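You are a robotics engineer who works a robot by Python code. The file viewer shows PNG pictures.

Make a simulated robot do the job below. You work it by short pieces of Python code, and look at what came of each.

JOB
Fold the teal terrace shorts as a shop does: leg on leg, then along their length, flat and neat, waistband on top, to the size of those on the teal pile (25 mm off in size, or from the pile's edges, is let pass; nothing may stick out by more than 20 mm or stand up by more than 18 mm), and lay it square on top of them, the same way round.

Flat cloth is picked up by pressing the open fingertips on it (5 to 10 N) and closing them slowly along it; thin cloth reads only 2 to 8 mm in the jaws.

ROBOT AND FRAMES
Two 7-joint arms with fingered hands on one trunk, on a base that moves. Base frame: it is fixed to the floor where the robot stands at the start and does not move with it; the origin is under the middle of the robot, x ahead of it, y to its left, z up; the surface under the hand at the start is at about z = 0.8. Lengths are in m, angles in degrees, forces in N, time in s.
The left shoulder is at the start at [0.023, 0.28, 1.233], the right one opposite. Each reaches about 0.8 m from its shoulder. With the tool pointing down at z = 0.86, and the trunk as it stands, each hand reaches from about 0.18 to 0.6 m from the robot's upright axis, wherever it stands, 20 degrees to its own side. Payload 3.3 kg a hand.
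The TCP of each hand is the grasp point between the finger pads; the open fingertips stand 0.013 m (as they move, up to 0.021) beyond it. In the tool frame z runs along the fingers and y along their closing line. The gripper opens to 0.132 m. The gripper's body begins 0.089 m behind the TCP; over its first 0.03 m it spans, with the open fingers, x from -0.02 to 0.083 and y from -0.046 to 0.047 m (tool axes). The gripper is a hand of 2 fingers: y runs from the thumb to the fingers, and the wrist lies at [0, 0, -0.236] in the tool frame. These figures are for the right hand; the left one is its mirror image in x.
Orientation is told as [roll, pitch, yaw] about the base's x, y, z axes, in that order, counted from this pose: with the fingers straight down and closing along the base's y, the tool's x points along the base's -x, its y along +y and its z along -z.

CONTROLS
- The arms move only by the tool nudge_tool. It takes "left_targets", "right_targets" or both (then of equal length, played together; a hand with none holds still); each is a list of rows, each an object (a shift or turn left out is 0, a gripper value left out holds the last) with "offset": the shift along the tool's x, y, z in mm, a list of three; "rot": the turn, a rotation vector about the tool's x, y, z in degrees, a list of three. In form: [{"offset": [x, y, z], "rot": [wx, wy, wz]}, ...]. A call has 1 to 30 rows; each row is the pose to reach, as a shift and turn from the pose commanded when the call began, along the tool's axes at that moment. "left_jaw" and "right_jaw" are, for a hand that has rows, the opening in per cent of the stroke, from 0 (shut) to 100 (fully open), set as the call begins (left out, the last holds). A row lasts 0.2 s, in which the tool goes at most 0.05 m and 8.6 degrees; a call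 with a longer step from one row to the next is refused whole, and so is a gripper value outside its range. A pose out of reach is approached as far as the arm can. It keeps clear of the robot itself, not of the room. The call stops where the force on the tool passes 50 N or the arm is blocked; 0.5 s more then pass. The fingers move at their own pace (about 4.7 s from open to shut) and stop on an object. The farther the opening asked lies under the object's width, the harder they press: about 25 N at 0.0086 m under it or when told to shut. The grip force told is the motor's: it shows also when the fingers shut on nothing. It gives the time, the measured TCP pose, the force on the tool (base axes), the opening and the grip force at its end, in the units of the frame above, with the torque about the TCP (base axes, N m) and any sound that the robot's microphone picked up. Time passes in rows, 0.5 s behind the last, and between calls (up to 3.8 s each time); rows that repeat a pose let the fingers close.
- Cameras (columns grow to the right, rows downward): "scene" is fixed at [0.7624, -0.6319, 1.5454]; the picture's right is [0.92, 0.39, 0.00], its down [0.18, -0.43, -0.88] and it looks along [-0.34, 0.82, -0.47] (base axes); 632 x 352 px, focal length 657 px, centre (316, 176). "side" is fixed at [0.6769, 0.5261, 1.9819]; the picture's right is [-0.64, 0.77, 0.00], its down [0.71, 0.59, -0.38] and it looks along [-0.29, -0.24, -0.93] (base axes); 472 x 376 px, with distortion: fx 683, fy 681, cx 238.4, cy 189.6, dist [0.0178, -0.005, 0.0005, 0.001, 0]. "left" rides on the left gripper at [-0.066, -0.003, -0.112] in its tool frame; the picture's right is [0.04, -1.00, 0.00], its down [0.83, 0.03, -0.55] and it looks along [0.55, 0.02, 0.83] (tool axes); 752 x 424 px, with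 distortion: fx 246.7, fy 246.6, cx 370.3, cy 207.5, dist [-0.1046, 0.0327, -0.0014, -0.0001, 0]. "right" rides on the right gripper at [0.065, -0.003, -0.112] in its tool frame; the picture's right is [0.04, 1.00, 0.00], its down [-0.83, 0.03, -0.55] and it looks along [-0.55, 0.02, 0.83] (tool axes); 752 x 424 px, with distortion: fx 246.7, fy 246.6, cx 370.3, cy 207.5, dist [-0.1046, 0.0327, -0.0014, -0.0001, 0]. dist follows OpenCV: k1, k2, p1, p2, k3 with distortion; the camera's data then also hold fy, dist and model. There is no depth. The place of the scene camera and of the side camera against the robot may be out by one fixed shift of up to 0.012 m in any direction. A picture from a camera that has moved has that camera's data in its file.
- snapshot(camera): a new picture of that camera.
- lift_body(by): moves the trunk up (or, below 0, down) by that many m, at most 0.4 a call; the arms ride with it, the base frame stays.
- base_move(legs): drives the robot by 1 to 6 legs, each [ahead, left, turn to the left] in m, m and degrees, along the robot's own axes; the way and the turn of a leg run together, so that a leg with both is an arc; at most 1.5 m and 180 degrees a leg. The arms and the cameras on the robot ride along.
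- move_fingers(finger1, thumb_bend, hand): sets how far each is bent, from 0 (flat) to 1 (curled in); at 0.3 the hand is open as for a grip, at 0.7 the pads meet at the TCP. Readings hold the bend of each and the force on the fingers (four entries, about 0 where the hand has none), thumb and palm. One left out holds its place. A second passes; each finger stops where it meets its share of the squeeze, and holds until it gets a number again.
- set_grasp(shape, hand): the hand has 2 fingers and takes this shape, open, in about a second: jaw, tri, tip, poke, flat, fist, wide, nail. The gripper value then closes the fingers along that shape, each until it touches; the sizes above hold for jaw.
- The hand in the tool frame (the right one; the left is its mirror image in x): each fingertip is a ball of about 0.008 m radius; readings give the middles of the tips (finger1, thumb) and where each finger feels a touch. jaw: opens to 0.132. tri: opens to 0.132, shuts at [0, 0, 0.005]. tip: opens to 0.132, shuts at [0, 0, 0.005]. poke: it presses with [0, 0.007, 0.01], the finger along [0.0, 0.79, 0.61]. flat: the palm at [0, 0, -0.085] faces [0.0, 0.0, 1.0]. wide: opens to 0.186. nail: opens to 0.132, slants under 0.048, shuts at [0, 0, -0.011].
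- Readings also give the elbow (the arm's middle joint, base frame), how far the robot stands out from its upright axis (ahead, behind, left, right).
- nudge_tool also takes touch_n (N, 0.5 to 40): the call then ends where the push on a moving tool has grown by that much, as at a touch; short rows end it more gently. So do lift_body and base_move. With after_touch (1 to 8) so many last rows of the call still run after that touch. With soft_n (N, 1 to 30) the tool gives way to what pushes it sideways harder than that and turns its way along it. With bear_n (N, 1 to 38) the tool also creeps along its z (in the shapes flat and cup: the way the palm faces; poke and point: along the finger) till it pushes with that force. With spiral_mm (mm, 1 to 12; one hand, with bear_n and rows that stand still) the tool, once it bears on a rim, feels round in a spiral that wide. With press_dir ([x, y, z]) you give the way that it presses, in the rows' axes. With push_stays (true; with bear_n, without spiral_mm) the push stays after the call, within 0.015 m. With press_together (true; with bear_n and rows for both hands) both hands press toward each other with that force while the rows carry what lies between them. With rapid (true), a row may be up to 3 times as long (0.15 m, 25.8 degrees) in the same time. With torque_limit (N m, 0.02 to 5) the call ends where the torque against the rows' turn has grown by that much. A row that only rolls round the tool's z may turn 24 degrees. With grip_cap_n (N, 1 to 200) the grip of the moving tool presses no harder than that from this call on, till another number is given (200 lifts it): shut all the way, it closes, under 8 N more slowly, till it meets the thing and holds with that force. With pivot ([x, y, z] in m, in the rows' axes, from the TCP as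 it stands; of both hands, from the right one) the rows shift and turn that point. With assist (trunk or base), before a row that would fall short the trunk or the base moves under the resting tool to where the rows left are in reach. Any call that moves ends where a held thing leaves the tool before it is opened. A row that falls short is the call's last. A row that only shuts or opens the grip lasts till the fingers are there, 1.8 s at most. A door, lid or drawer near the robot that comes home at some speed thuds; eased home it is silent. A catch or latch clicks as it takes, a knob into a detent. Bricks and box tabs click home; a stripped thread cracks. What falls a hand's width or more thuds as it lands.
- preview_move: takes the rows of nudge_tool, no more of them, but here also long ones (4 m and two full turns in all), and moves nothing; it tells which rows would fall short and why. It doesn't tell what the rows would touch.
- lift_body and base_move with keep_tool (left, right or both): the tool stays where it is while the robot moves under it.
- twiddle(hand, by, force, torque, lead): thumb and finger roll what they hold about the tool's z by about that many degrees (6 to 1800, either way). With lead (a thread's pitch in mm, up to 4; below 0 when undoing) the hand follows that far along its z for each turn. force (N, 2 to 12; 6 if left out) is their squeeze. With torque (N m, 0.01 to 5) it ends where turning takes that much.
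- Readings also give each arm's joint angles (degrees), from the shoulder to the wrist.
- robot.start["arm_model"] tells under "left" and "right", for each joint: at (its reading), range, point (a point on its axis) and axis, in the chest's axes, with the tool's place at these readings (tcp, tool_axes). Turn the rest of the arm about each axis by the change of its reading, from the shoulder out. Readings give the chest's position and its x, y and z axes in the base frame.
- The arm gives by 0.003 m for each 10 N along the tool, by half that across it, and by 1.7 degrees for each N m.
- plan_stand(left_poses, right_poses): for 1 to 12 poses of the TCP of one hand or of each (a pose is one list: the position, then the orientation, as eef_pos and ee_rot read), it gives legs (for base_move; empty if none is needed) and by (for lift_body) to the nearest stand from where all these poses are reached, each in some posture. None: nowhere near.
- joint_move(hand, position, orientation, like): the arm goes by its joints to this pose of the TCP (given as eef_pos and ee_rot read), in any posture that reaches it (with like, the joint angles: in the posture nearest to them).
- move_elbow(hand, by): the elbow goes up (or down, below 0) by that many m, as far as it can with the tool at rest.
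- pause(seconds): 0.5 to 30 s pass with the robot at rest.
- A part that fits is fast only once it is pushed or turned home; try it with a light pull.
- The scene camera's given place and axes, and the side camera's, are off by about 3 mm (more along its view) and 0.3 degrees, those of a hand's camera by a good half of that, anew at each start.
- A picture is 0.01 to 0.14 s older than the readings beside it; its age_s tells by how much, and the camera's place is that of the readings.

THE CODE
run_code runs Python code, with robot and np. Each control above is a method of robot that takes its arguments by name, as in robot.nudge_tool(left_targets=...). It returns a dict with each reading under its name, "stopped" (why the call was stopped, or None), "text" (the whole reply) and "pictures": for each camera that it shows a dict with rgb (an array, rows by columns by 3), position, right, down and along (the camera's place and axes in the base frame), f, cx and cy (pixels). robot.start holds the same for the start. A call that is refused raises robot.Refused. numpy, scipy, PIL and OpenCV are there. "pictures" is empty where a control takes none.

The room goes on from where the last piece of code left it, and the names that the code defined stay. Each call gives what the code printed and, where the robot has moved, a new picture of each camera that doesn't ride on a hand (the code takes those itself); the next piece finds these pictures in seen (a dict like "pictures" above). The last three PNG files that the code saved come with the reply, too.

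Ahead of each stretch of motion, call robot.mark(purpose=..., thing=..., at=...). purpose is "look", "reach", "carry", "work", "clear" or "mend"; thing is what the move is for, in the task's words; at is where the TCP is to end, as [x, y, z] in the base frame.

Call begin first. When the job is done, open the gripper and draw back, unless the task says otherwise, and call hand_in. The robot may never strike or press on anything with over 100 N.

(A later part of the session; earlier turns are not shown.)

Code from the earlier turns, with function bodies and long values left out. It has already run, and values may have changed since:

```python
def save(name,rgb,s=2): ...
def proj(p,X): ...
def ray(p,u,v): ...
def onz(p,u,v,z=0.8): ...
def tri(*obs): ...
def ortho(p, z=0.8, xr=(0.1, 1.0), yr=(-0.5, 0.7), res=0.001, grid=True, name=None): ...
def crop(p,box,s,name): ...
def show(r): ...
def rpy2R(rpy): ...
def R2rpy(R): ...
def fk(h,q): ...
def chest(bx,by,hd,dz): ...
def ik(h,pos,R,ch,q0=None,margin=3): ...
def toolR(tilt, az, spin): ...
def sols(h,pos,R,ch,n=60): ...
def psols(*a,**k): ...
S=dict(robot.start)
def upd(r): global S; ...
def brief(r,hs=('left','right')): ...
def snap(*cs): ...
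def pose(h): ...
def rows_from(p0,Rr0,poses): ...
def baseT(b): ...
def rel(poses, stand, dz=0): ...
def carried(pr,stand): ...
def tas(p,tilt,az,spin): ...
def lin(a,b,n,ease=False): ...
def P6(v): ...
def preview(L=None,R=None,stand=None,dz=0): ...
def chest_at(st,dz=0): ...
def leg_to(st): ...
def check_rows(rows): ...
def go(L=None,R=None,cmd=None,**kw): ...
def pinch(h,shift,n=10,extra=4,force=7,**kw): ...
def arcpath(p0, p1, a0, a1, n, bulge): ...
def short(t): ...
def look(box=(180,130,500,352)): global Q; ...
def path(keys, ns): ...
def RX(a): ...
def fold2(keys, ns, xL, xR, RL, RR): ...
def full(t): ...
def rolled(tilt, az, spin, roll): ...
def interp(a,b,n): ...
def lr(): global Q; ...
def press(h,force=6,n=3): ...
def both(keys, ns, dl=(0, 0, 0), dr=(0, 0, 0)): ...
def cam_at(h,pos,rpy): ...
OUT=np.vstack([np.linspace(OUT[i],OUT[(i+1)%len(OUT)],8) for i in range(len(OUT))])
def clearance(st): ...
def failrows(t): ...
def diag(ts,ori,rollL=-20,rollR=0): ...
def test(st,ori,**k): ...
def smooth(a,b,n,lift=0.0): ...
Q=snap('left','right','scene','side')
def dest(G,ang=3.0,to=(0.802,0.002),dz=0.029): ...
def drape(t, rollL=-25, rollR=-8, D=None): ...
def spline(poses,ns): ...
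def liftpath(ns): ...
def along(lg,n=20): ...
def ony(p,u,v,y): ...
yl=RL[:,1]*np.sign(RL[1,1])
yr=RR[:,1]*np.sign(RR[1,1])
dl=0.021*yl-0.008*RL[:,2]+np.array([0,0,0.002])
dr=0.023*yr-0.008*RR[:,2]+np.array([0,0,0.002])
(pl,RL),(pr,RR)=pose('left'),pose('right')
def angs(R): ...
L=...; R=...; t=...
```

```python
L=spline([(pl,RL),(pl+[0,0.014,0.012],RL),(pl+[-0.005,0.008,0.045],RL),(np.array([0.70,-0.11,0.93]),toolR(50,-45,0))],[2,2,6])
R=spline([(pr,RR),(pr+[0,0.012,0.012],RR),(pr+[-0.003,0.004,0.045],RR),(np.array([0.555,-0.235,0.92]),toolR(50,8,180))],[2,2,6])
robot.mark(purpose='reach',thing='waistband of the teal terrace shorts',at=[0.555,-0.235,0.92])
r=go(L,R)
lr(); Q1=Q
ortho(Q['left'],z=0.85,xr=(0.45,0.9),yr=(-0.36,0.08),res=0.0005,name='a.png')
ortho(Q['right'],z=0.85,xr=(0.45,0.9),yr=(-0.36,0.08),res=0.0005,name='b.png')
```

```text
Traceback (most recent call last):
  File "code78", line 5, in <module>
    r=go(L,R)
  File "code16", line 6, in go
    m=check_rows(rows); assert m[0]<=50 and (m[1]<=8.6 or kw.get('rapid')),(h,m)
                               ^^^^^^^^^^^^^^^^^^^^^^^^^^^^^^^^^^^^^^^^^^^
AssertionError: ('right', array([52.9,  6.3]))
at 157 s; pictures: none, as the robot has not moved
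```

```python
L=spline([(pl,RL),(pl+[0,0.014,0.012],RL),(pl+[-0.005,0.008,0.045],RL),(np.array([0.70,-0.11,0.93]),toolR(50,-45,0))],[2,2,8])
R=spline([(pr,RR),(pr+[0,0.012,0.012],RR),(pr+[-0.003,0.004,0.045],RR),(np.array([0.555,-0.235,0.92]),toolR(50,8,180))],[2,2,8])
r=go(L,R)
lr(); Q1=Q
ortho(Q['left'],z=0.85,xr=(0.45,0.9),yr=(-0.36,0.08),res=0.0005,name='a.png')
ortho(Q['right'],z=0.85,xr=(0.45,0.9),yr=(-0.36,0.08),res=0.0005,name='b.png')
```

```text
t 160.3 stopped None base [0.0546, 0.0326, -30.9] chest [0.0713, 0.0269, 1.0862]
  left [0.7003, -0.1102, 0.9301] [-0.1, -50.1, -44.8] F [0.3, -0.7, 0.2] gap 0.06 grip 0.1 q [116.4, 33.2, -114.7, 93.8, -41.6, -18.6, -135.6] elb [0.506, 0.253, 1.174] tips [[0.0003, 0.0382, 0.005], [-0.0001, -0.0392, 0.0051]]
  right [0.5553, -0.2356, 0.92] [-0.1, 49.9, -171.8] F [0.3, 0.4, 2.1] gap 0.0598 grip 0.1 q [113.1, 10.1, -110.8, 88.6, -35.1, -13.9, -139.4] elb [0.166, -0.387, 1.172] tips [[-0.0001, 0.0384, 0.0047], [0.0, -0.0382, 0.0049]]
at 160 s; pictures: scene, side, lr.png, a.png, b.png
```

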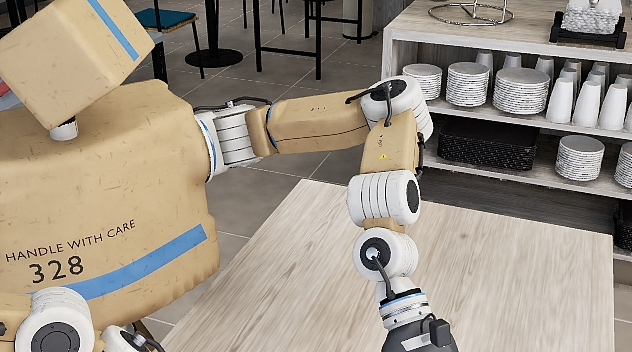

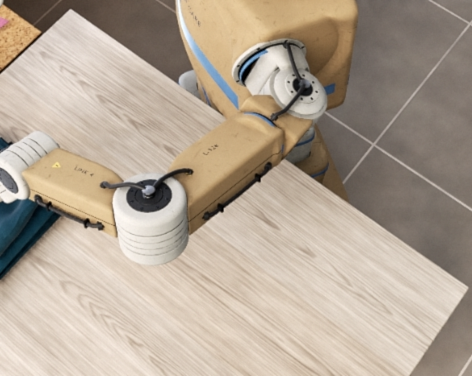

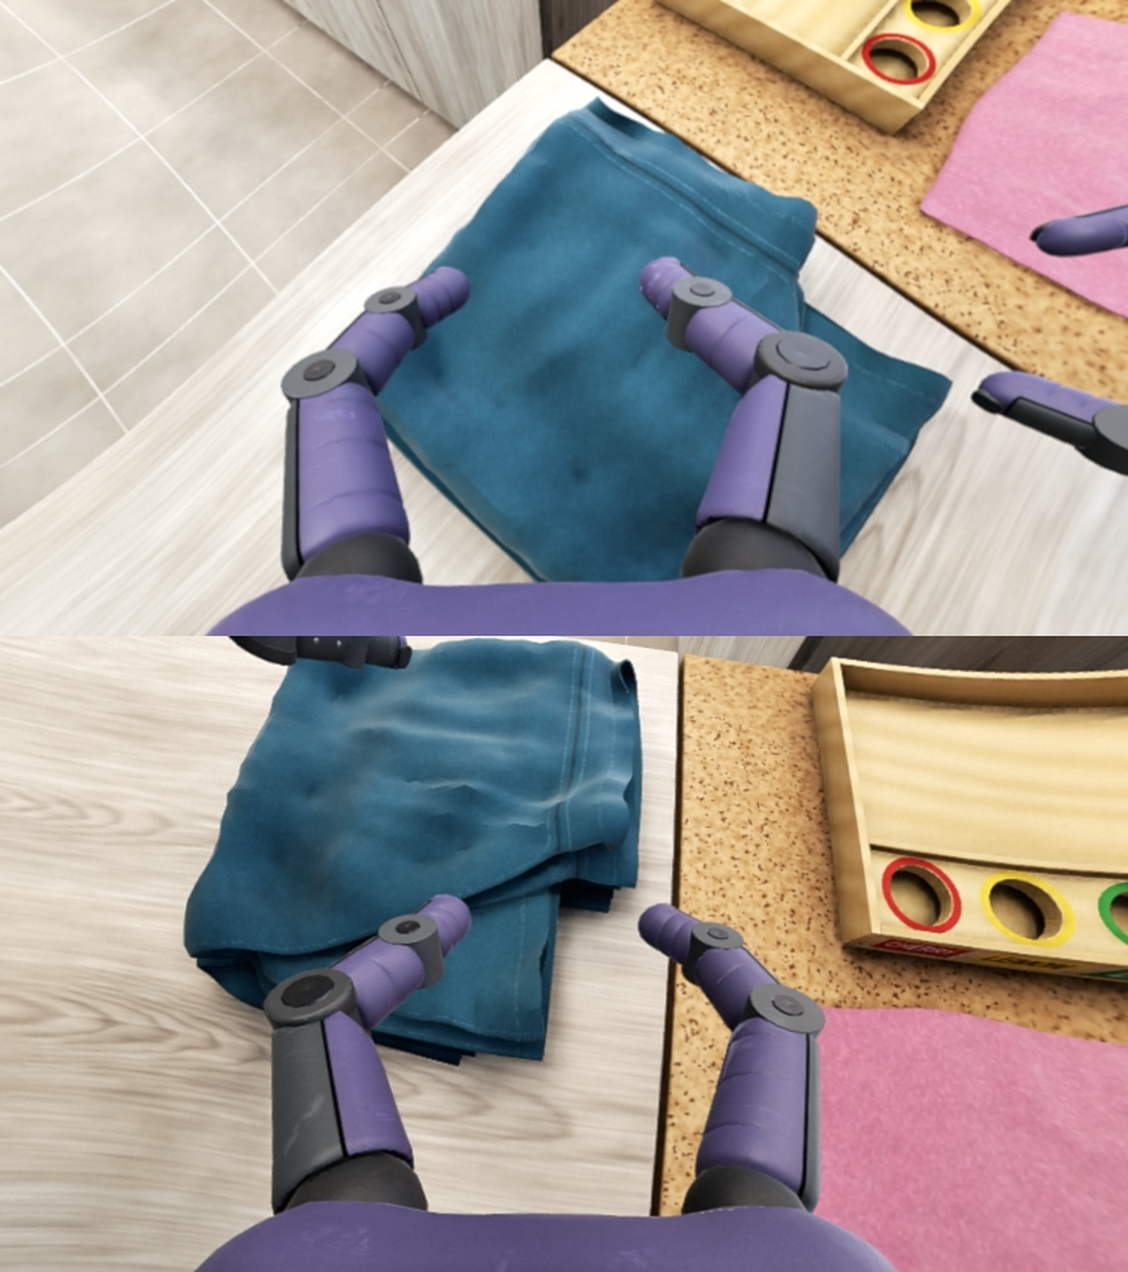

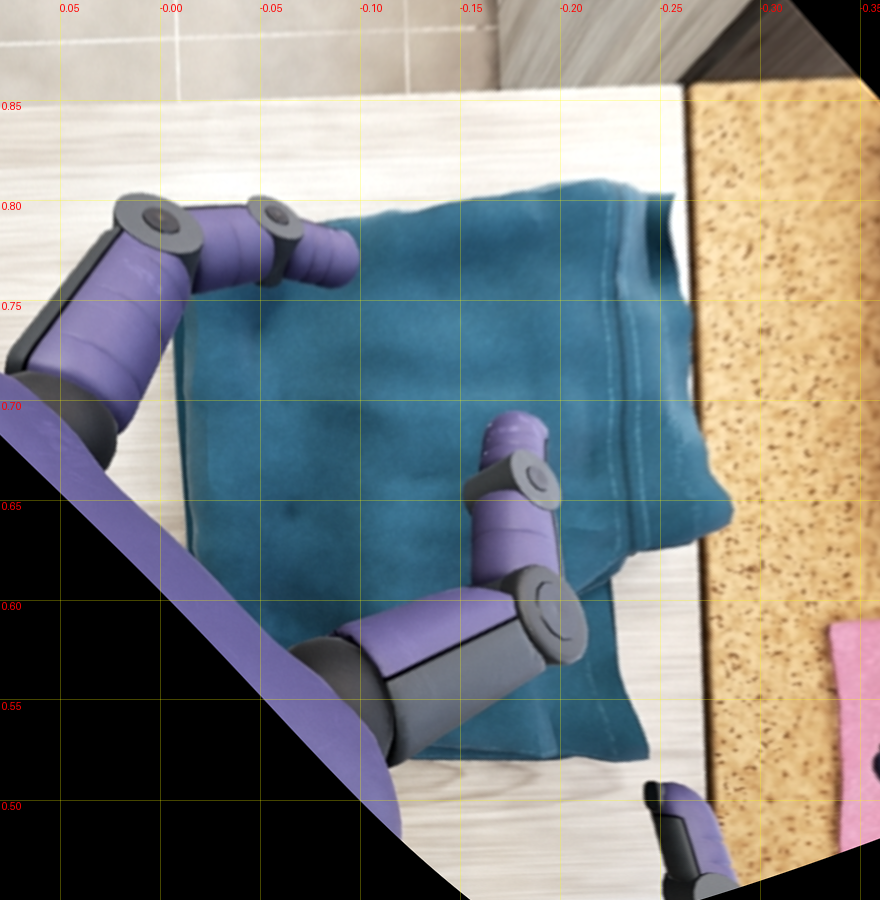

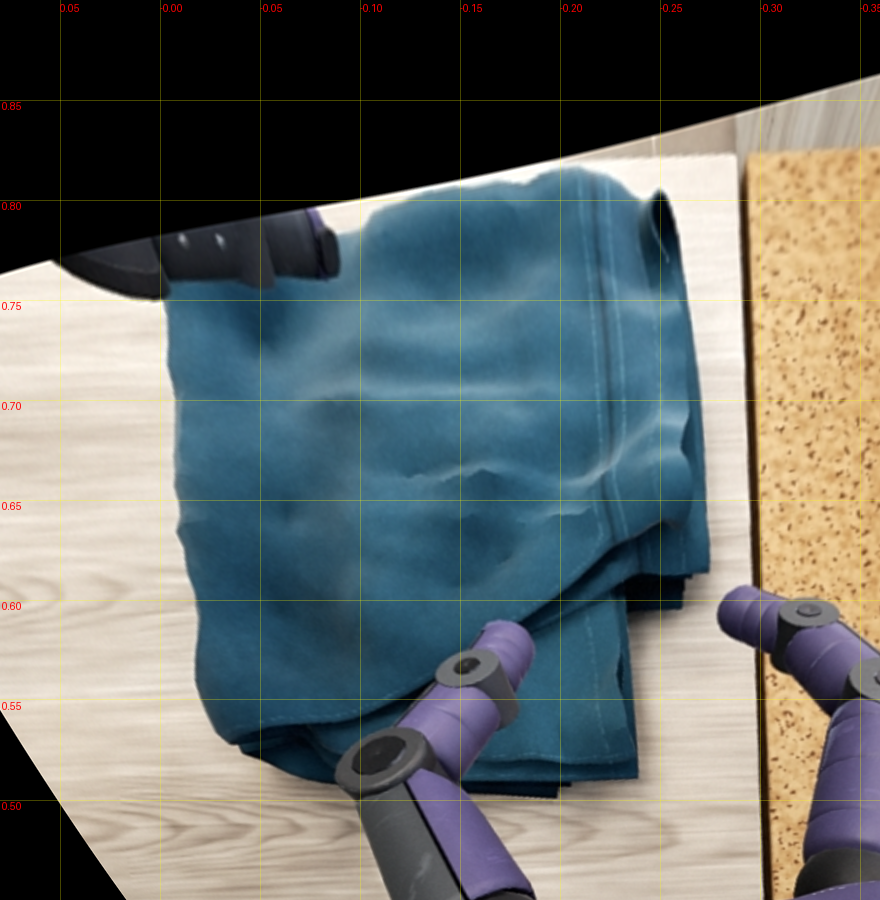

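```python
crop(Q['left'],(340,40,660,330),4,'a.png')
crop(Q['right'],(280,0,450,300),5,'b.png')
crop(Q['right'],(110,0,330,300),5,'c.png')
print(Q['left']['position'],Q['right']['position'])
```

```text
[ 0.668  -0.081   1.0526] [ 0.5141 -0.2394  1.0417]
at 160 s; pictures: a.png, b.png, c.png
```

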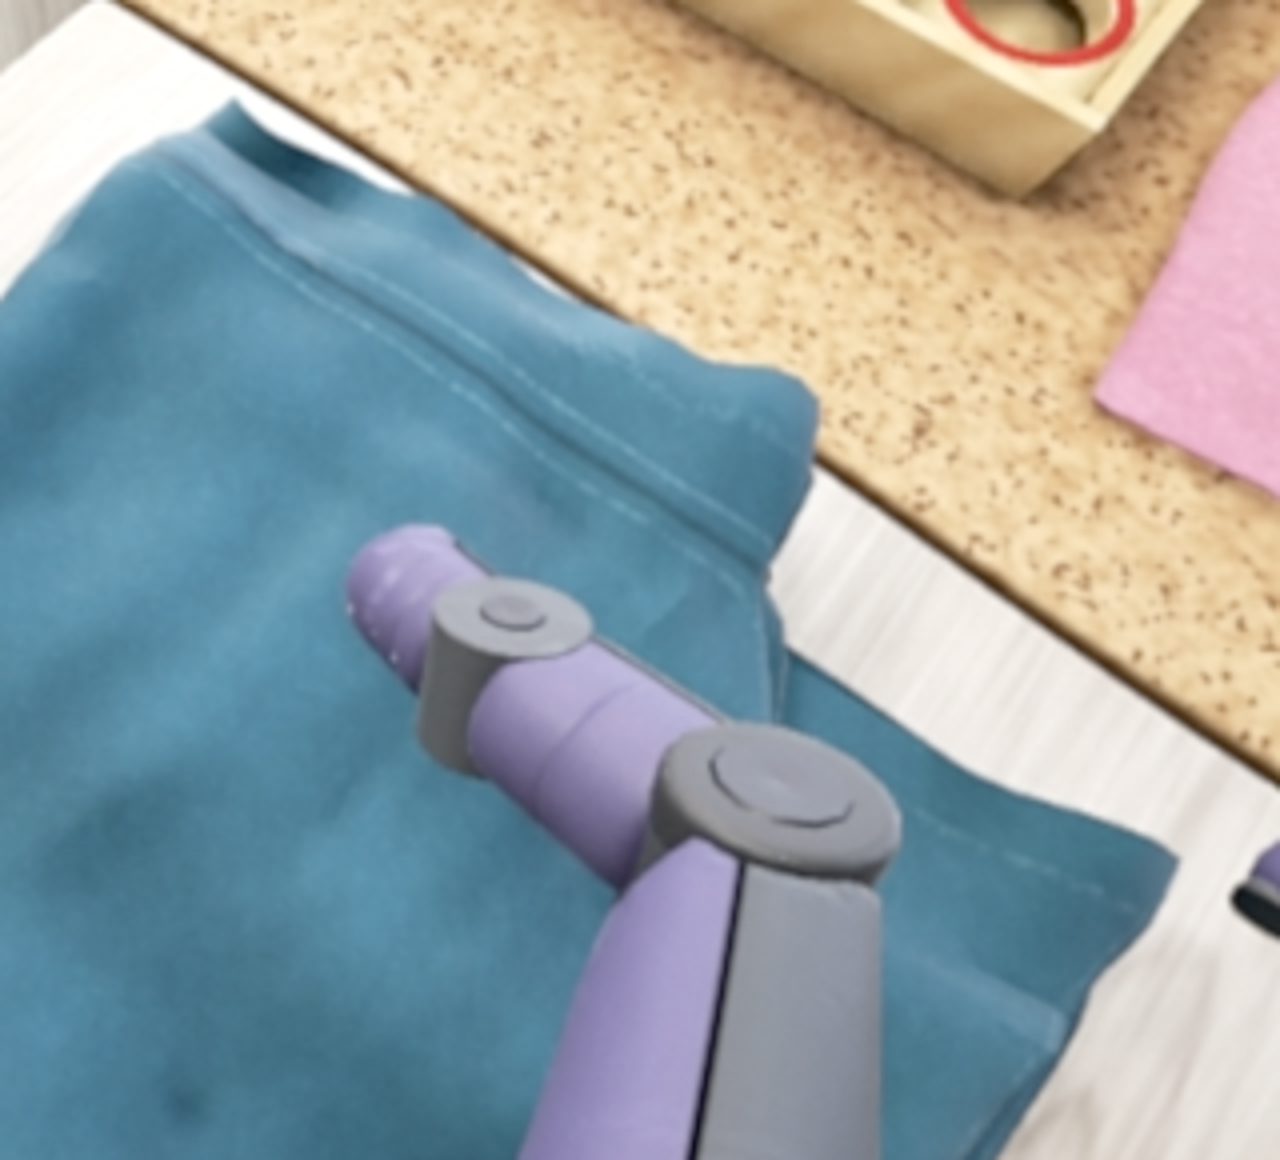

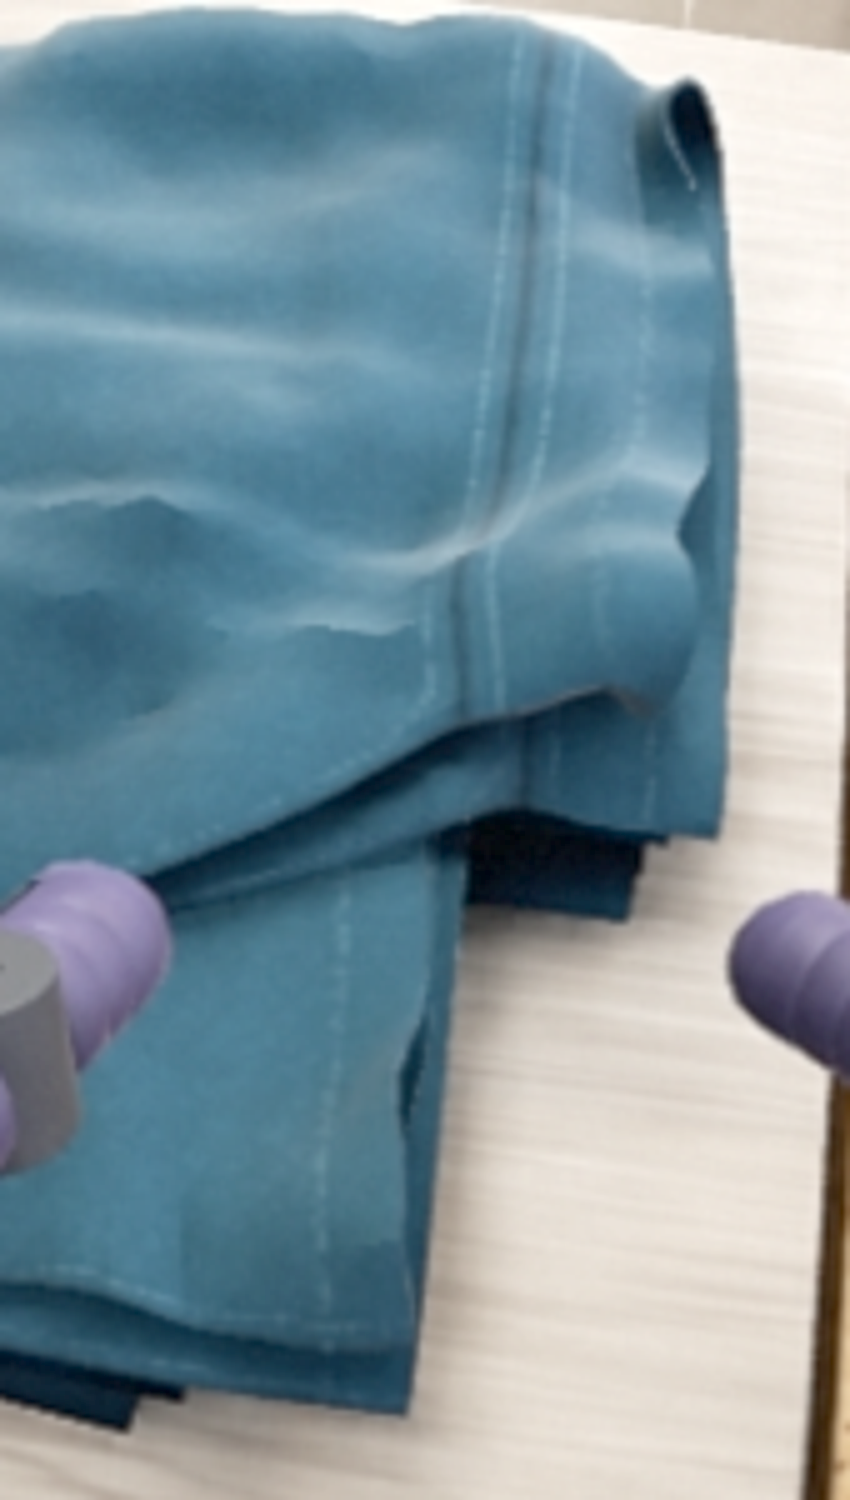

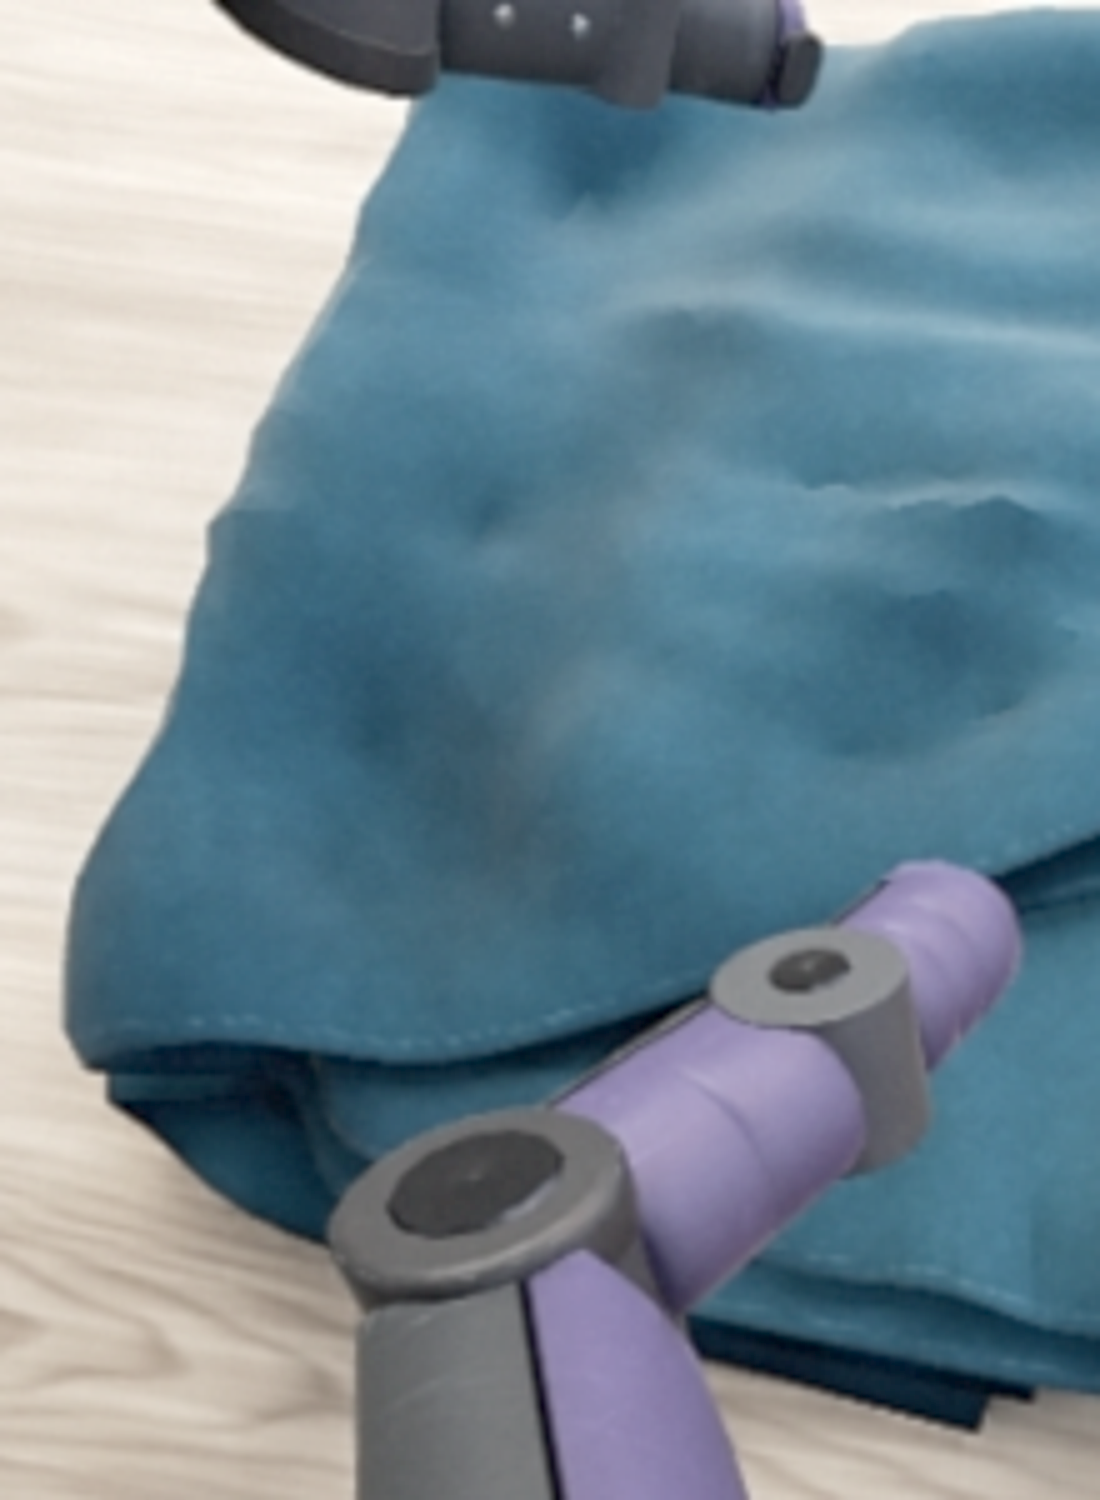

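```python
L_,R_=Q['left'],Q['right']
la=lambda u,v:(340+u/4-0.375,40+v/4-0.375); rb=lambda u,v:(280+u/5-0.4,v/5-0.4); rc=lambda u,v:(110+u/5-0.4,v/5-0.4)
for n,a,b in (('seam near',la(765,570),rb(462,722)),('wb corner',la(812,420),rb(650,712)),('hump',la(790,378),rb(692,600)),('hem corner',la(1178,858),rb(410,1345)),('far corner',la(235,100),rb(690,80)),('seam far',la(170,150),rb(548,35)),('dimple',la(182,1103),rc(485,518)),('hem ruck',la(1062,1025),rb(190,1310))):
    print(n,tri((L_,*a),(R_,*b)))
def curve3(pa,ca,pb,cb,n=400):
    cb=np.array(cb,float); s=np.r_[0,np.cumsum(np.linalg.norm(np.diff(cb,axis=0),axis=1))]; ss=np.linspace(0,s[-1],n)
    B=np.c_[np.interp(ss,s,cb[:,0]),np.interp(ss,s,cb[:,1])]; out=[]
    for a in ca:
        res=[tri((pa,*a),(pb,*b)) for b in B[::2]]; k=int(np.argmin([x[1][0] for x in res])); out.append(res[k]); print('  ',res[k])
    return out
print('seam')
_=curve3(R_,[rb(*p) for p in ((548,40),(540,150),(530,260),(517,380),(500,500),(480,535),(460,570),(460,650),(462,715))],L_,[la(*p) for p in ((165,148),(215,195),(280,250),(350,290),(420,335),(480,375),(540,425),(620,478),(700,528),(767,570))])
print('edge')
_=curve3(R_,[rb(*p) for p in ((712,250),(712,350),(708,460),(680,540),(695,600),(685,670),(650,712))],L_,[la(*p) for p in ((340,170),(415,197),(480,230),(540,280),(630,322),(710,362),(780,368),(815,400),(812,460))])
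print('lower wb corner',[np.round(onz(R_,*rb(718,838),z),3) for z in (0.835,0.84,0.85)],'pile corner',[np.round(onz(R_,*rb(668,842),z),3) for z in (0.831,)],np.round(onz(R_,*rb(628,920),0.815),3))
print('lower hem',[np.round(onz(R_,*rb(407,1413),z),3) for z in (0.83,0.835)],'pile hems',np.round(onz(R_,*rb(183,1400),0.822),3),np.round(onz(R_,*rb(130,1430),0.808),3))
```

```text
seam near (array([ 0.625 , -0.2289,  0.8581]), [0.002, 0.002])
wb corner (array([ 0.6352, -0.2623,  0.8607]), [0.0057, 0.0057])
hump (array([ 0.6482, -0.2631,  0.8699]), [0.0016, 0.0016])
hem corner (array([ 0.5228, -0.2389,  0.8544]), [0.0021, 0.0021])
far corner (array([ 0.7973, -0.2501,  0.8559]), [0.0012, 0.0012])
seam far (array([ 0.7913, -0.2185,  0.8652]), [0.0019, 0.0019])
dimple (array([ 0.6448, -0.0647,  0.8508]), [0.0011, 0.0011])
hem ruck (array([ 0.5197, -0.2011,  0.8438]), [0.0016, 0.0016])
seam
   (array([ 0.7847, -0.218 ,  0.8664]), [0.0001, 0.0001])
   (array([ 0.7614, -0.2205,  0.8589]), [0.0, 0.0])
   (array([ 0.7299, -0.2232,  0.8588]), [0.0001, 0.0001])
   (array([ 0.6991, -0.2254,  0.8582]), [0.0001, 0.0001])
   (array([ 0.6711, -0.2266,  0.8571]), [0.0, 0.0])
   (array([ 0.6592, -0.2246,  0.8612]), [0.0, 0.0])
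   (array([ 0.648 , -0.2228,  0.8654]), [0.0, 0.0])
   (array([ 0.6329, -0.2254,  0.8645]), [0.0, 0.0])
   (array([ 0.6255, -0.2286,  0.8592]), [0.0017, 0.0017])
edge
   (array([ 0.7473, -0.2594,  0.8536]), [0.0, 0.0])
   (array([ 0.7196, -0.262 ,  0.8539]), [0.0001, 0.0001])
   (array([ 0.6901, -0.2637,  0.8555]), [0.0, 0.0])
   (array([ 0.6523, -0.258 ,  0.8771]), [0.0001, 0.0001])
   (array([ 0.645 , -0.2623,  0.8721]), [0.0, 0.0])
   (array([ 0.6372, -0.2632,  0.8636]), [0.0001, 0.0001])
   (array([ 0.6322, -0.2598,  0.859 ]), [0.0014, 0.0014])
lower wb corner [array([ 0.622, -0.277,  0.835]), array([ 0.62 , -0.276,  0.84 ]), array([ 0.614, -0.274,  0.85 ])] pile corner [array([ 0.622, -0.269,  0.831])] [ 0.611 -0.265  0.815]
lower hem [array([ 0.511, -0.239,  0.83 ]), array([ 0.511, -0.239,  0.835])] pile hems [ 0.506 -0.2    0.822] [ 0.499 -0.19   0.808]
at 160 s; pictures: none, as the robot has not moved
```

```python
(pl,RL),(pr,RR)=pose('left'),pose('right')
RLh=toolR(50,-55,0); RRs=toolR(50,3,180)
HL=np.array([0.772,-0.205,0.880]); SR=np.array([0.700,-0.243,0.885])
L=spline([(pl,RL),(np.array([0.755,-0.18,0.915]),toolR(50,-52,0)),(HL,RLh)],[5,4])
R=spline([(pr,RR),(np.array([0.665,-0.242,0.918]),RRs),(SR+[0,0,0.02],RRs)],[6,3])
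print(check_rows(rows_from(pl,RL,L)),check_rows(rows_from(pr,RR,R)))
L2=L+[(HL-[0,0,0.035],RLh)]*3; R2=R+[(SR-[0,0,0.034],RRs),(SR-[0.05,0,0.034],RRs),(SR-[0.1,0,0.034],RRs)]
print(preview(L2,R2)['text'][:700])
```

```text
[22.5  1.7] [22.   1.4]
right hand would fall short: row 7, 8, 9, 10 (row 7: the arm would meet the robot's body; short by 0.012 m and 0.0 degrees; another posture of the arm reaches the last pose; with assist the robot looks for a place from which the rows are in reach)
left fingertips at the last pose, as now bent (base frame): [[0.806, -0.186, 0.841], [0.742, -0.23, 0.841]]
right fingertips at the last pose, as now bent (base frame): [[0.606, -0.28, 0.848], [0.602, -0.204, 0.847]]
at 160 s; pictures: scene, side
```

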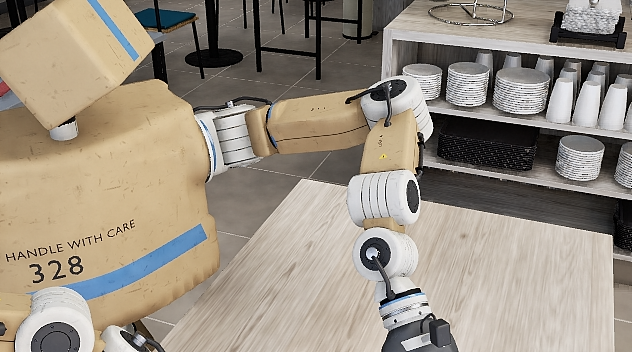

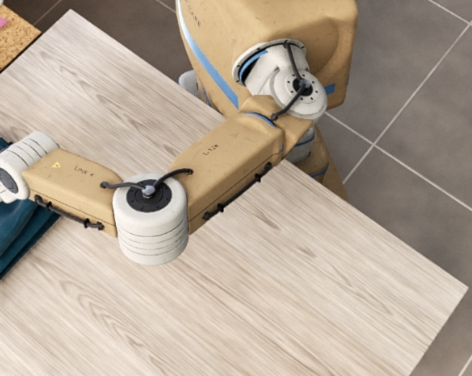

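```python
def plan(azl,azr,tr,HL=np.array([0.772,-0.205,0.880]),SR=np.array([0.700,-0.243,0.885]),tl=50):
    RLh=toolR(tl,azl,0); RRs=toolR(tr,azr,180)
    L=spline([(pl,RL),(HL+[-0.017,0.025,0.035],toolR(tl,azl+3,0)),(HL,RLh)],[5,4])
    R=spline([(pr,RR),(SR+[-0.035,0,0.033],RRs),(SR+[0,0,0.02],RRs)],[6,3])
    L2=L+[(HL-[0,0,0.035],RLh)]*3; R2=R+[(SR-[0,0,0.034],RRs),(SR-[0.05,0,0.034],RRs),(SR-[0.1,0,0.034],RRs)]
    return L,R,L2,R2
for azl,azr,tr in ((-55,20,50),(-55,3,60),(-55,20,60),(-70,3,50),(-70,15,58),(-55,-10,55)):
    L,R,L2,R2=plan(azl,azr,tr)
    print(azl,azr,tr,failrows(preview(L2,R2)['text']),'alone',failrows(preview(None,R2)['text']))
```

```text
-55 20 50 {'r': ([7, 8, 9, 10], 'the arm is stretched')} alone {'r': ([7, 8, 9, 10], 'the arm is stretched')}
-55 3 60 {'r': ([9, 10], 'the arm would meet the robot')} alone {'r': ([9, 10], 'the arm would meet the robot')}
-55 20 60 {'r': ([8, 9, 10], 'the arm is stretched')} alone {'r': ([8, 9, 10], 'the arm is stretched')}
-70 3 50 {'l': ([9, 10, 11, 12], 'the arm is stretched'), 'r': ([7, 8, 9, 10], 'the arm would meet the robot')} alone {'r': ([7, 8, 9, 10], 'the arm would meet the robot')}
-70 15 58 {'l': ([9, 10, 11, 12], 'the arm is stretched'), 'r': ([9, 10], 'the arm is stretched')} alone {'r': ([9, 10], 'the arm is stretched')}
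-55 -10 55 {'r': ([7, 8, 9, 10], 'the arm would meet the robot')} alone {'r': ([7, 8, 9, 10], 'the arm would meet the robot')}
at 160 s; pictures: scene, side
```

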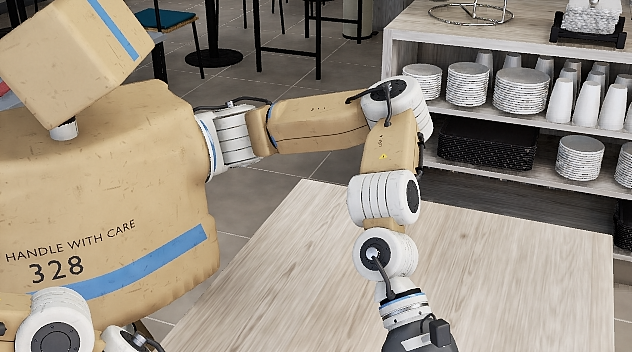

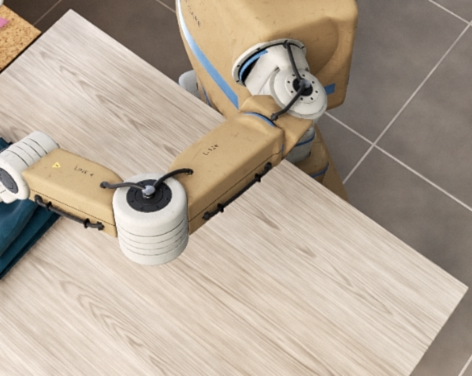

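```python
print(OUT.round(3).tolist()[:40], len(OUT))
for hd in (-25,-20,-15,-10,-5,0):
    row=[]
    for y in (0.03,0.0,-0.03,-0.06,-0.1):
        xs=[x for x in np.arange(0.07,-0.1,-0.005) if clearance((x,y,hd))>=0.03]
        x=xs[0]; c,s=np.cos(np.radians(hd)),np.sin(np.radians(hd))
        sl=np.array([x+0.035*c-0.28*s,y+0.035*s+0.28*c]); sr=np.array([x+0.035*c+0.28*s,y+0.035*s-0.28*c])
        row.append((y,round(x,3),round(np.linalg.norm(sl-[0.772,-0.205]),3),round(np.linalg.norm(sr-[0.70,-0.243]),3)))
    print(hd,[tuple(float(v) for v in r_) for r_ in row])
print(clearance(S['robot x, y, heading']))
for k in S:
    if 'stand' in k or 'out' in k: print(k,S[k])
```

```text
[[0.28, 0.0], [0.28, 0.013], [0.279, 0.026], [0.279, 0.039], [0.278, 0.051], [0.278, 0.064], [0.277, 0.077], [0.277, 0.09], [0.277, 0.09], [0.275, 0.103], [0.273, 0.115], [0.271, 0.128], [0.269, 0.141], [0.267, 0.154], [0.265, 0.166], [0.263, 0.179], [0.263, 0.179], [0.259, 0.187], [0.255, 0.195], [0.251, 0.203], [0.248, 0.212], [0.244, 0.22], [0.24, 0.228], [0.236, 0.236], [0.236, 0.236], [0.228, 0.24], [0.221, 0.243], [0.213, 0.247], [0.206, 0.25], [0.198, 0.254], [0.191, 0.257], [0.183, 0.261], [0.183, 0.261], [0.17, 0.263], [0.156, 0.264], [0.143, 0.266], [0.13, 0.268], [0.117, 0.27], [0.103, 0.271], [0.09, 0.273]] 224
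-25 [(0.03, 0.06, 0.735, 0.727), (0.0, 0.035, 0.736, 0.752), (-0.03, 0.015, 0.735, 0.774), (-0.06, -0.005, 0.735, 0.796), (-0.1, -0.025, 0.733, 0.821)]
-20 [(0.03, 0.05, 0.767, 0.713), (0.0, 0.02, 0.772, 0.744), (-0.03, 0.005, 0.768, 0.76), (-0.06, -0.01, 0.764, 0.778), (-0.1, -0.03, 0.762, 0.804)]
-15 [(0.03, 0.04, 0.799, 0.699), (0.0, 0.015, 0.801, 0.725), (-0.03, -0.005, 0.8, 0.747), (-0.06, -0.02, 0.797, 0.765), (-0.1, -0.035, 0.791, 0.786)]
-10 [(0.03, 0.045, 0.818, 0.669), (0.0, 0.005, 0.832, 0.71), (-0.03, -0.015, 0.833, 0.732), (-0.06, -0.03, 0.83, 0.751), (-0.1, -0.045, 0.824, 0.772)]
-5 [(0.03, 0.065, 0.825, 0.625), (0.0, -0.005, 0.864, 0.696), (-0.03, -0.025, 0.865, 0.718), (-0.06, -0.04, 0.862, 0.736), (-0.1, -0.05, 0.853, 0.752)]
0 [(0.03, 0.07, 0.843, 0.595), (0.0, 0.01, 0.874, 0.656), (-0.03, -0.035, 0.896, 0.703), (-0.06, -0.045, 0.89, 0.717), (-0.1, -0.06, 0.885, 0.738)]
0.047
stands out [0.66, 0.31, 0.49, 0.37]
left joints allow a turn about the tool's z of [50.0, -350.0]
right joints allow a turn about the tool's z of [360.0, -50.0]
at 160 s; pictures: none, as the robot has not moved
```

```python
for x in (0.69,0.68,0.67):
  for azr,tr in ((8,60),(8,65),(12,55)):
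    L,R,L2,R2=plan(-55,azr,tr,SR=np.array([x,-0.246,0.883]))
    print(x,azr,tr,failrows(preview(L2,R2)['text']))
```

```text
0.69 8 60 {'r': ([10], 'the arm would meet the robot')}
0.69 8 65 {}
0.69 12 55 {'r': ([9, 10], 'the arm is stretched')}
0.68 8 60 {}
0.68 8 65 {}
0.68 12 55 {'r': ([10], 'the arm would meet the robot')}
0.67 8 60 {}
0.67 8 65 {}
0.67 12 55 {}
at 160 s; pictures: scene, side
```

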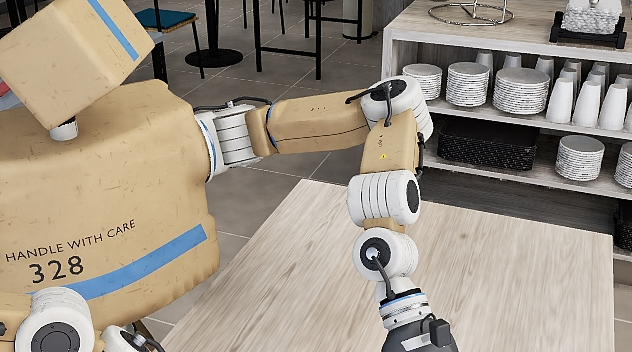

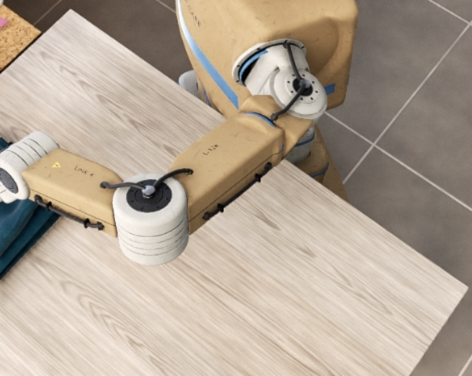

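```python
SR=np.array([0.684,-0.246,0.883]); HL=np.array([0.772,-0.205,0.886])
L,R,L2,R2=plan(-55,8,63,HL=HL,SR=SR)
f=failrows(preview(L2,R2)['text']); print(f)
if not f:
    robot.mark(purpose='reach',thing='waistband of the teal terrace shorts',at=[0.684,-0.246,0.903])
    r=go(L,R,left_jaw=16,right_jaw=12)
    lr(); Q2=Q
    crop(Q['right'],(240,150,520,400),4,'a.png')
    crop(Q['left'],(300,100,752,400),3,'b.png')
```

```text
{}
t 163.2 stopped None base [0.0546, 0.0325, -30.9] chest [0.072, 0.0262, 1.0862]
  left [0.7726, -0.2043, 0.8849] [0.1, -50.2, -54.9] F [-0.3, -0.7, 0.2] gap 0.0207 grip 0.1 q [101.2, 11.2, -118.4, 41.8, -26.1, 9.8, -156.1] elb [0.493, 0.137, 1.11] tips [[-0.0004, 0.0183, 0.0046], [-0.0004, -0.0191, 0.0051]]
  right [0.6841, -0.2449, 0.9022] [0.2, 62.8, -171.8] F [0.8, 0.2, 2.8] gap 0.0161 grip 0.3 q [97.1, -7.3, -115.5, 44.4, -14.1, -3.3, -155.1] elb [0.217, -0.316, 1.09] tips [[0.0001, 0.016, 0.0049], [0.0003, -0.0165, 0.0056]]
at 163 s; pictures: scene, side, lr.png, a.png, b.png
```

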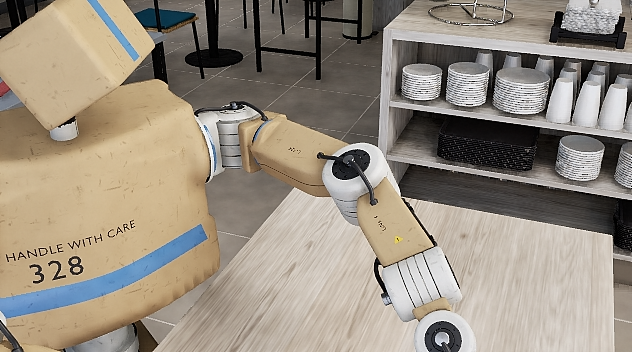

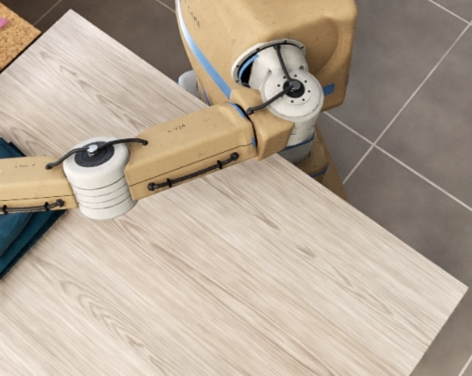

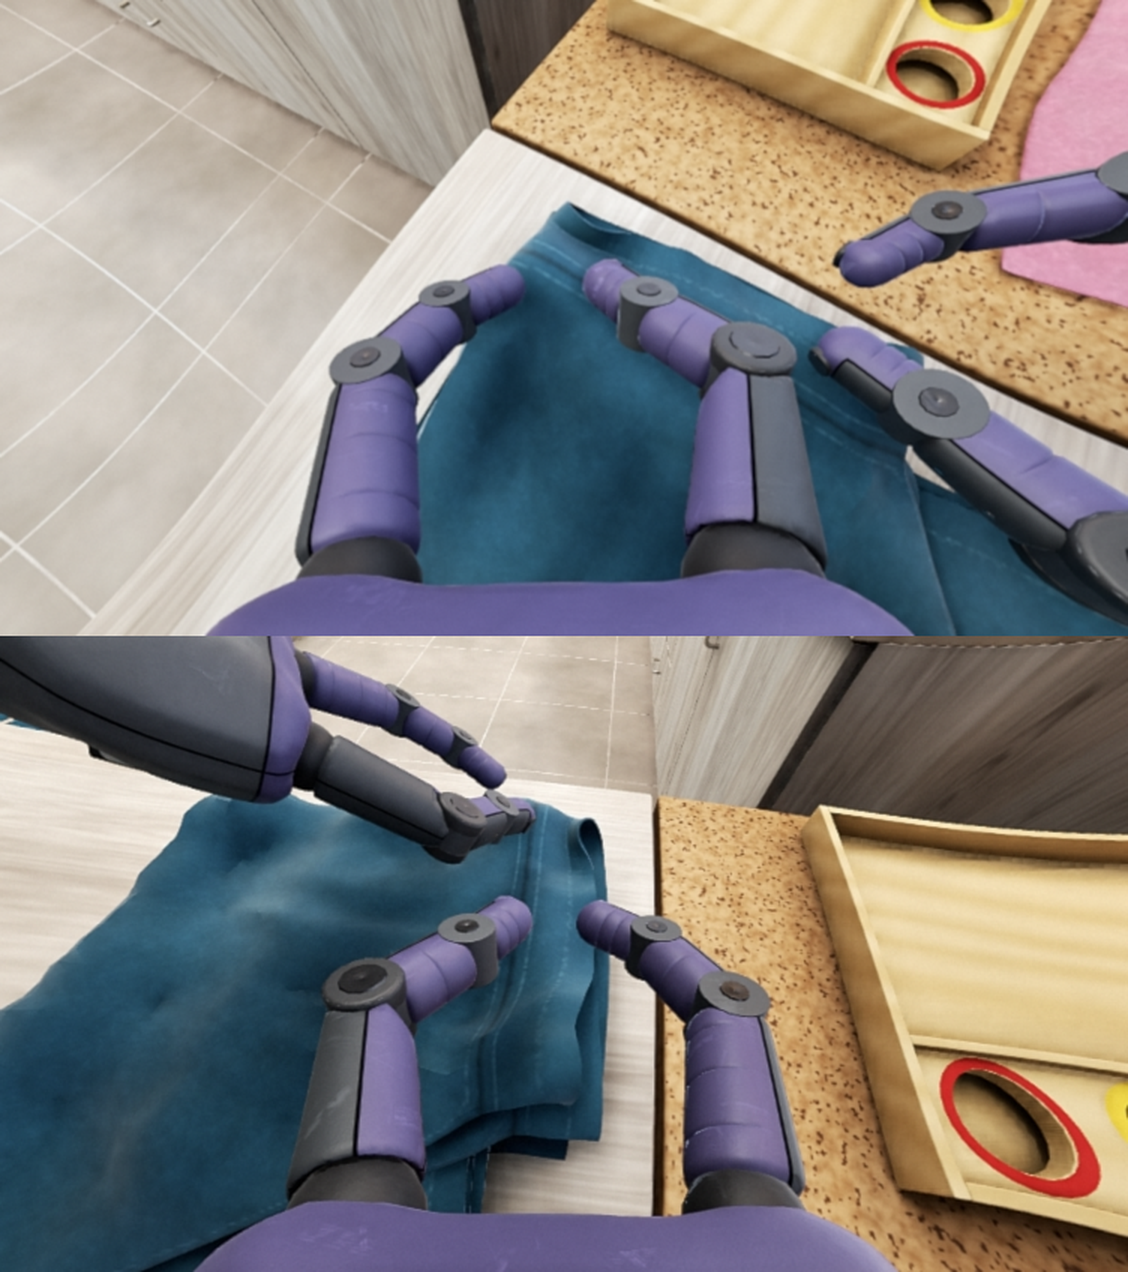

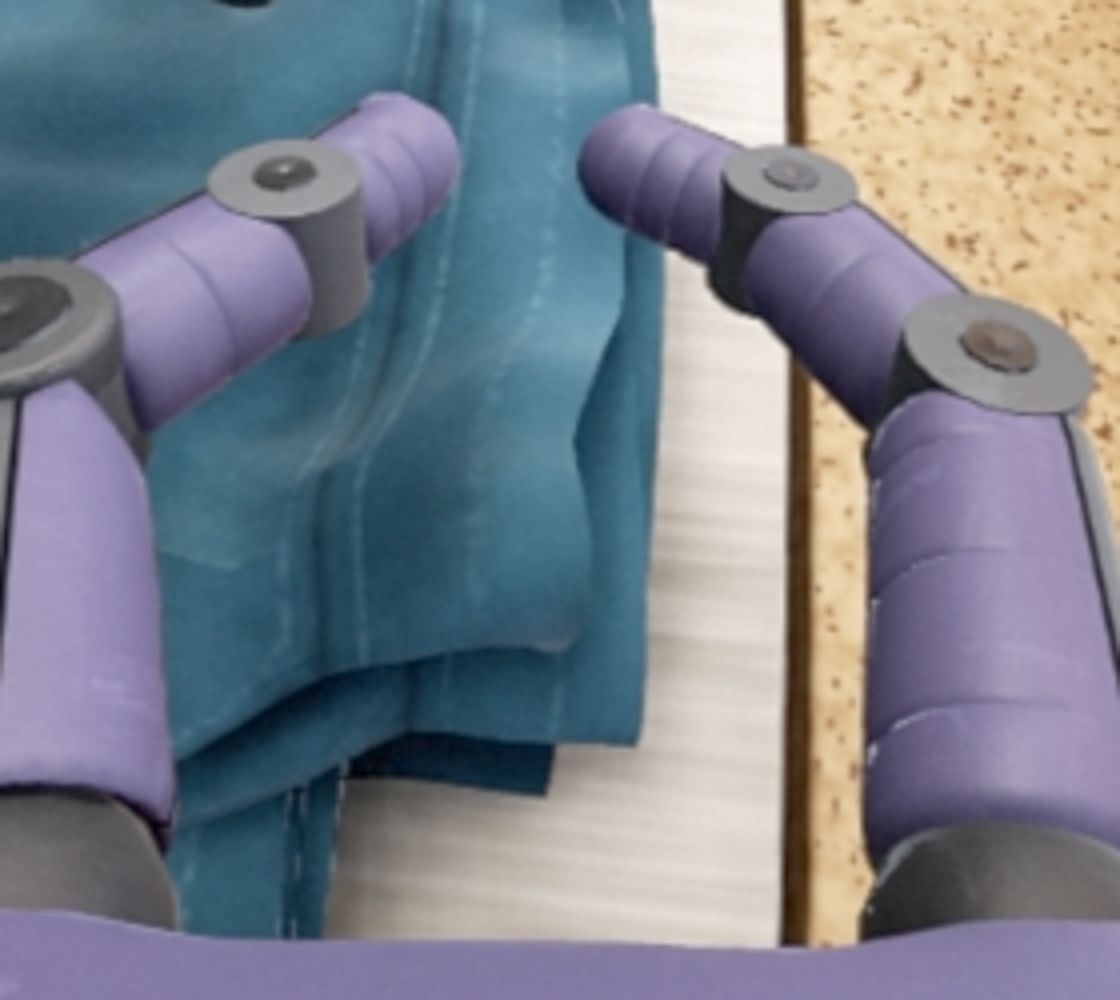

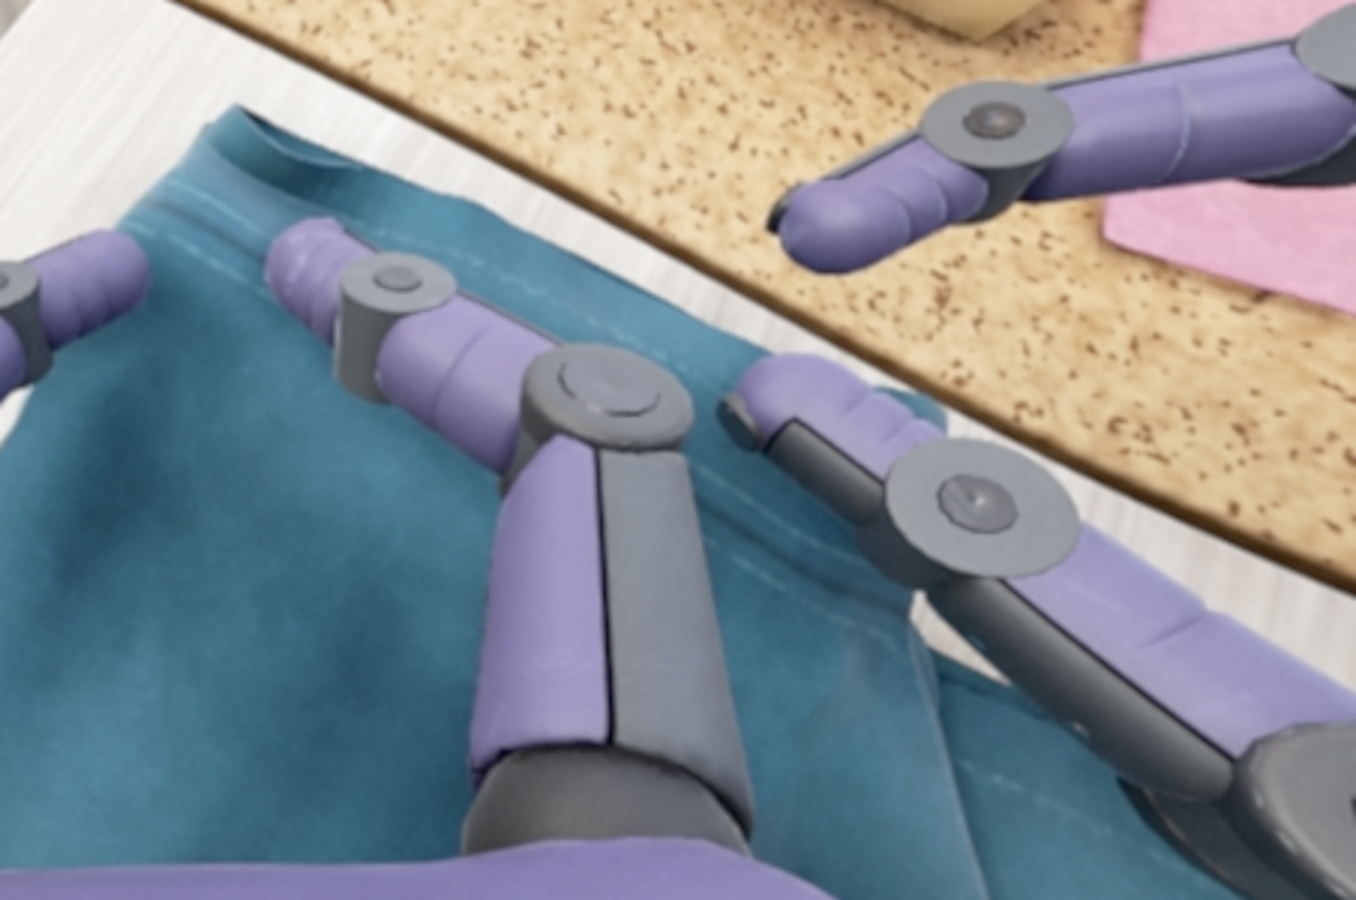

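```python
(pl,RL),(pr,RR)=pose('left'),pose('right')
robot.mark(purpose='work',thing='waistband of the teal terrace shorts',at=[0.684,-0.241,0.851])
L=[(np.array([0.773,-0.205,z]),RL) for z in (0.874,0.864,0.856,0.851,0.847,0.844)]
R=[(np.array([0.684,-0.242,z]),RR) for z in (0.888,0.875,0.864,0.857,0.853,0.851)]
r=go(L,R,touch_n=4)
lr(); Q3=Q
crop(Q['right'],(240,100,520,400),4,'a.png')
```

```text
t 166.0 stopped None base [0.0546, 0.0325, -30.9] chest [0.0717, 0.0263, 1.0862]
  left [0.7735, -0.2054, 0.8443] [0.0, -50.2, -54.9] F [-0.2, -0.2, 1.5] gap 0.0221 grip 0.0 q [95.8, 9.4, -119.4, 37.4, -22.0, 9.8, -157.1] elb [0.49, 0.129, 1.082] tips [[-0.0004, 0.0183, 0.0046], [0.0001, -0.0192, 0.0045]]
  right [0.6843, -0.243, 0.8508] [0.1, 62.8, -171.9] F [1.4, 0.3, 3.5] gap 0.0161 grip 0.1 q [89.8, -10.1, -118.3, 37.3, -8.9, -2.5, -157.4] elb [0.219, -0.302, 1.053] tips [[0.0001, 0.016, 0.0049], [0.0003, -0.0165, 0.0056]]
at 166 s; pictures: scene, side, lr.png, a.png
```

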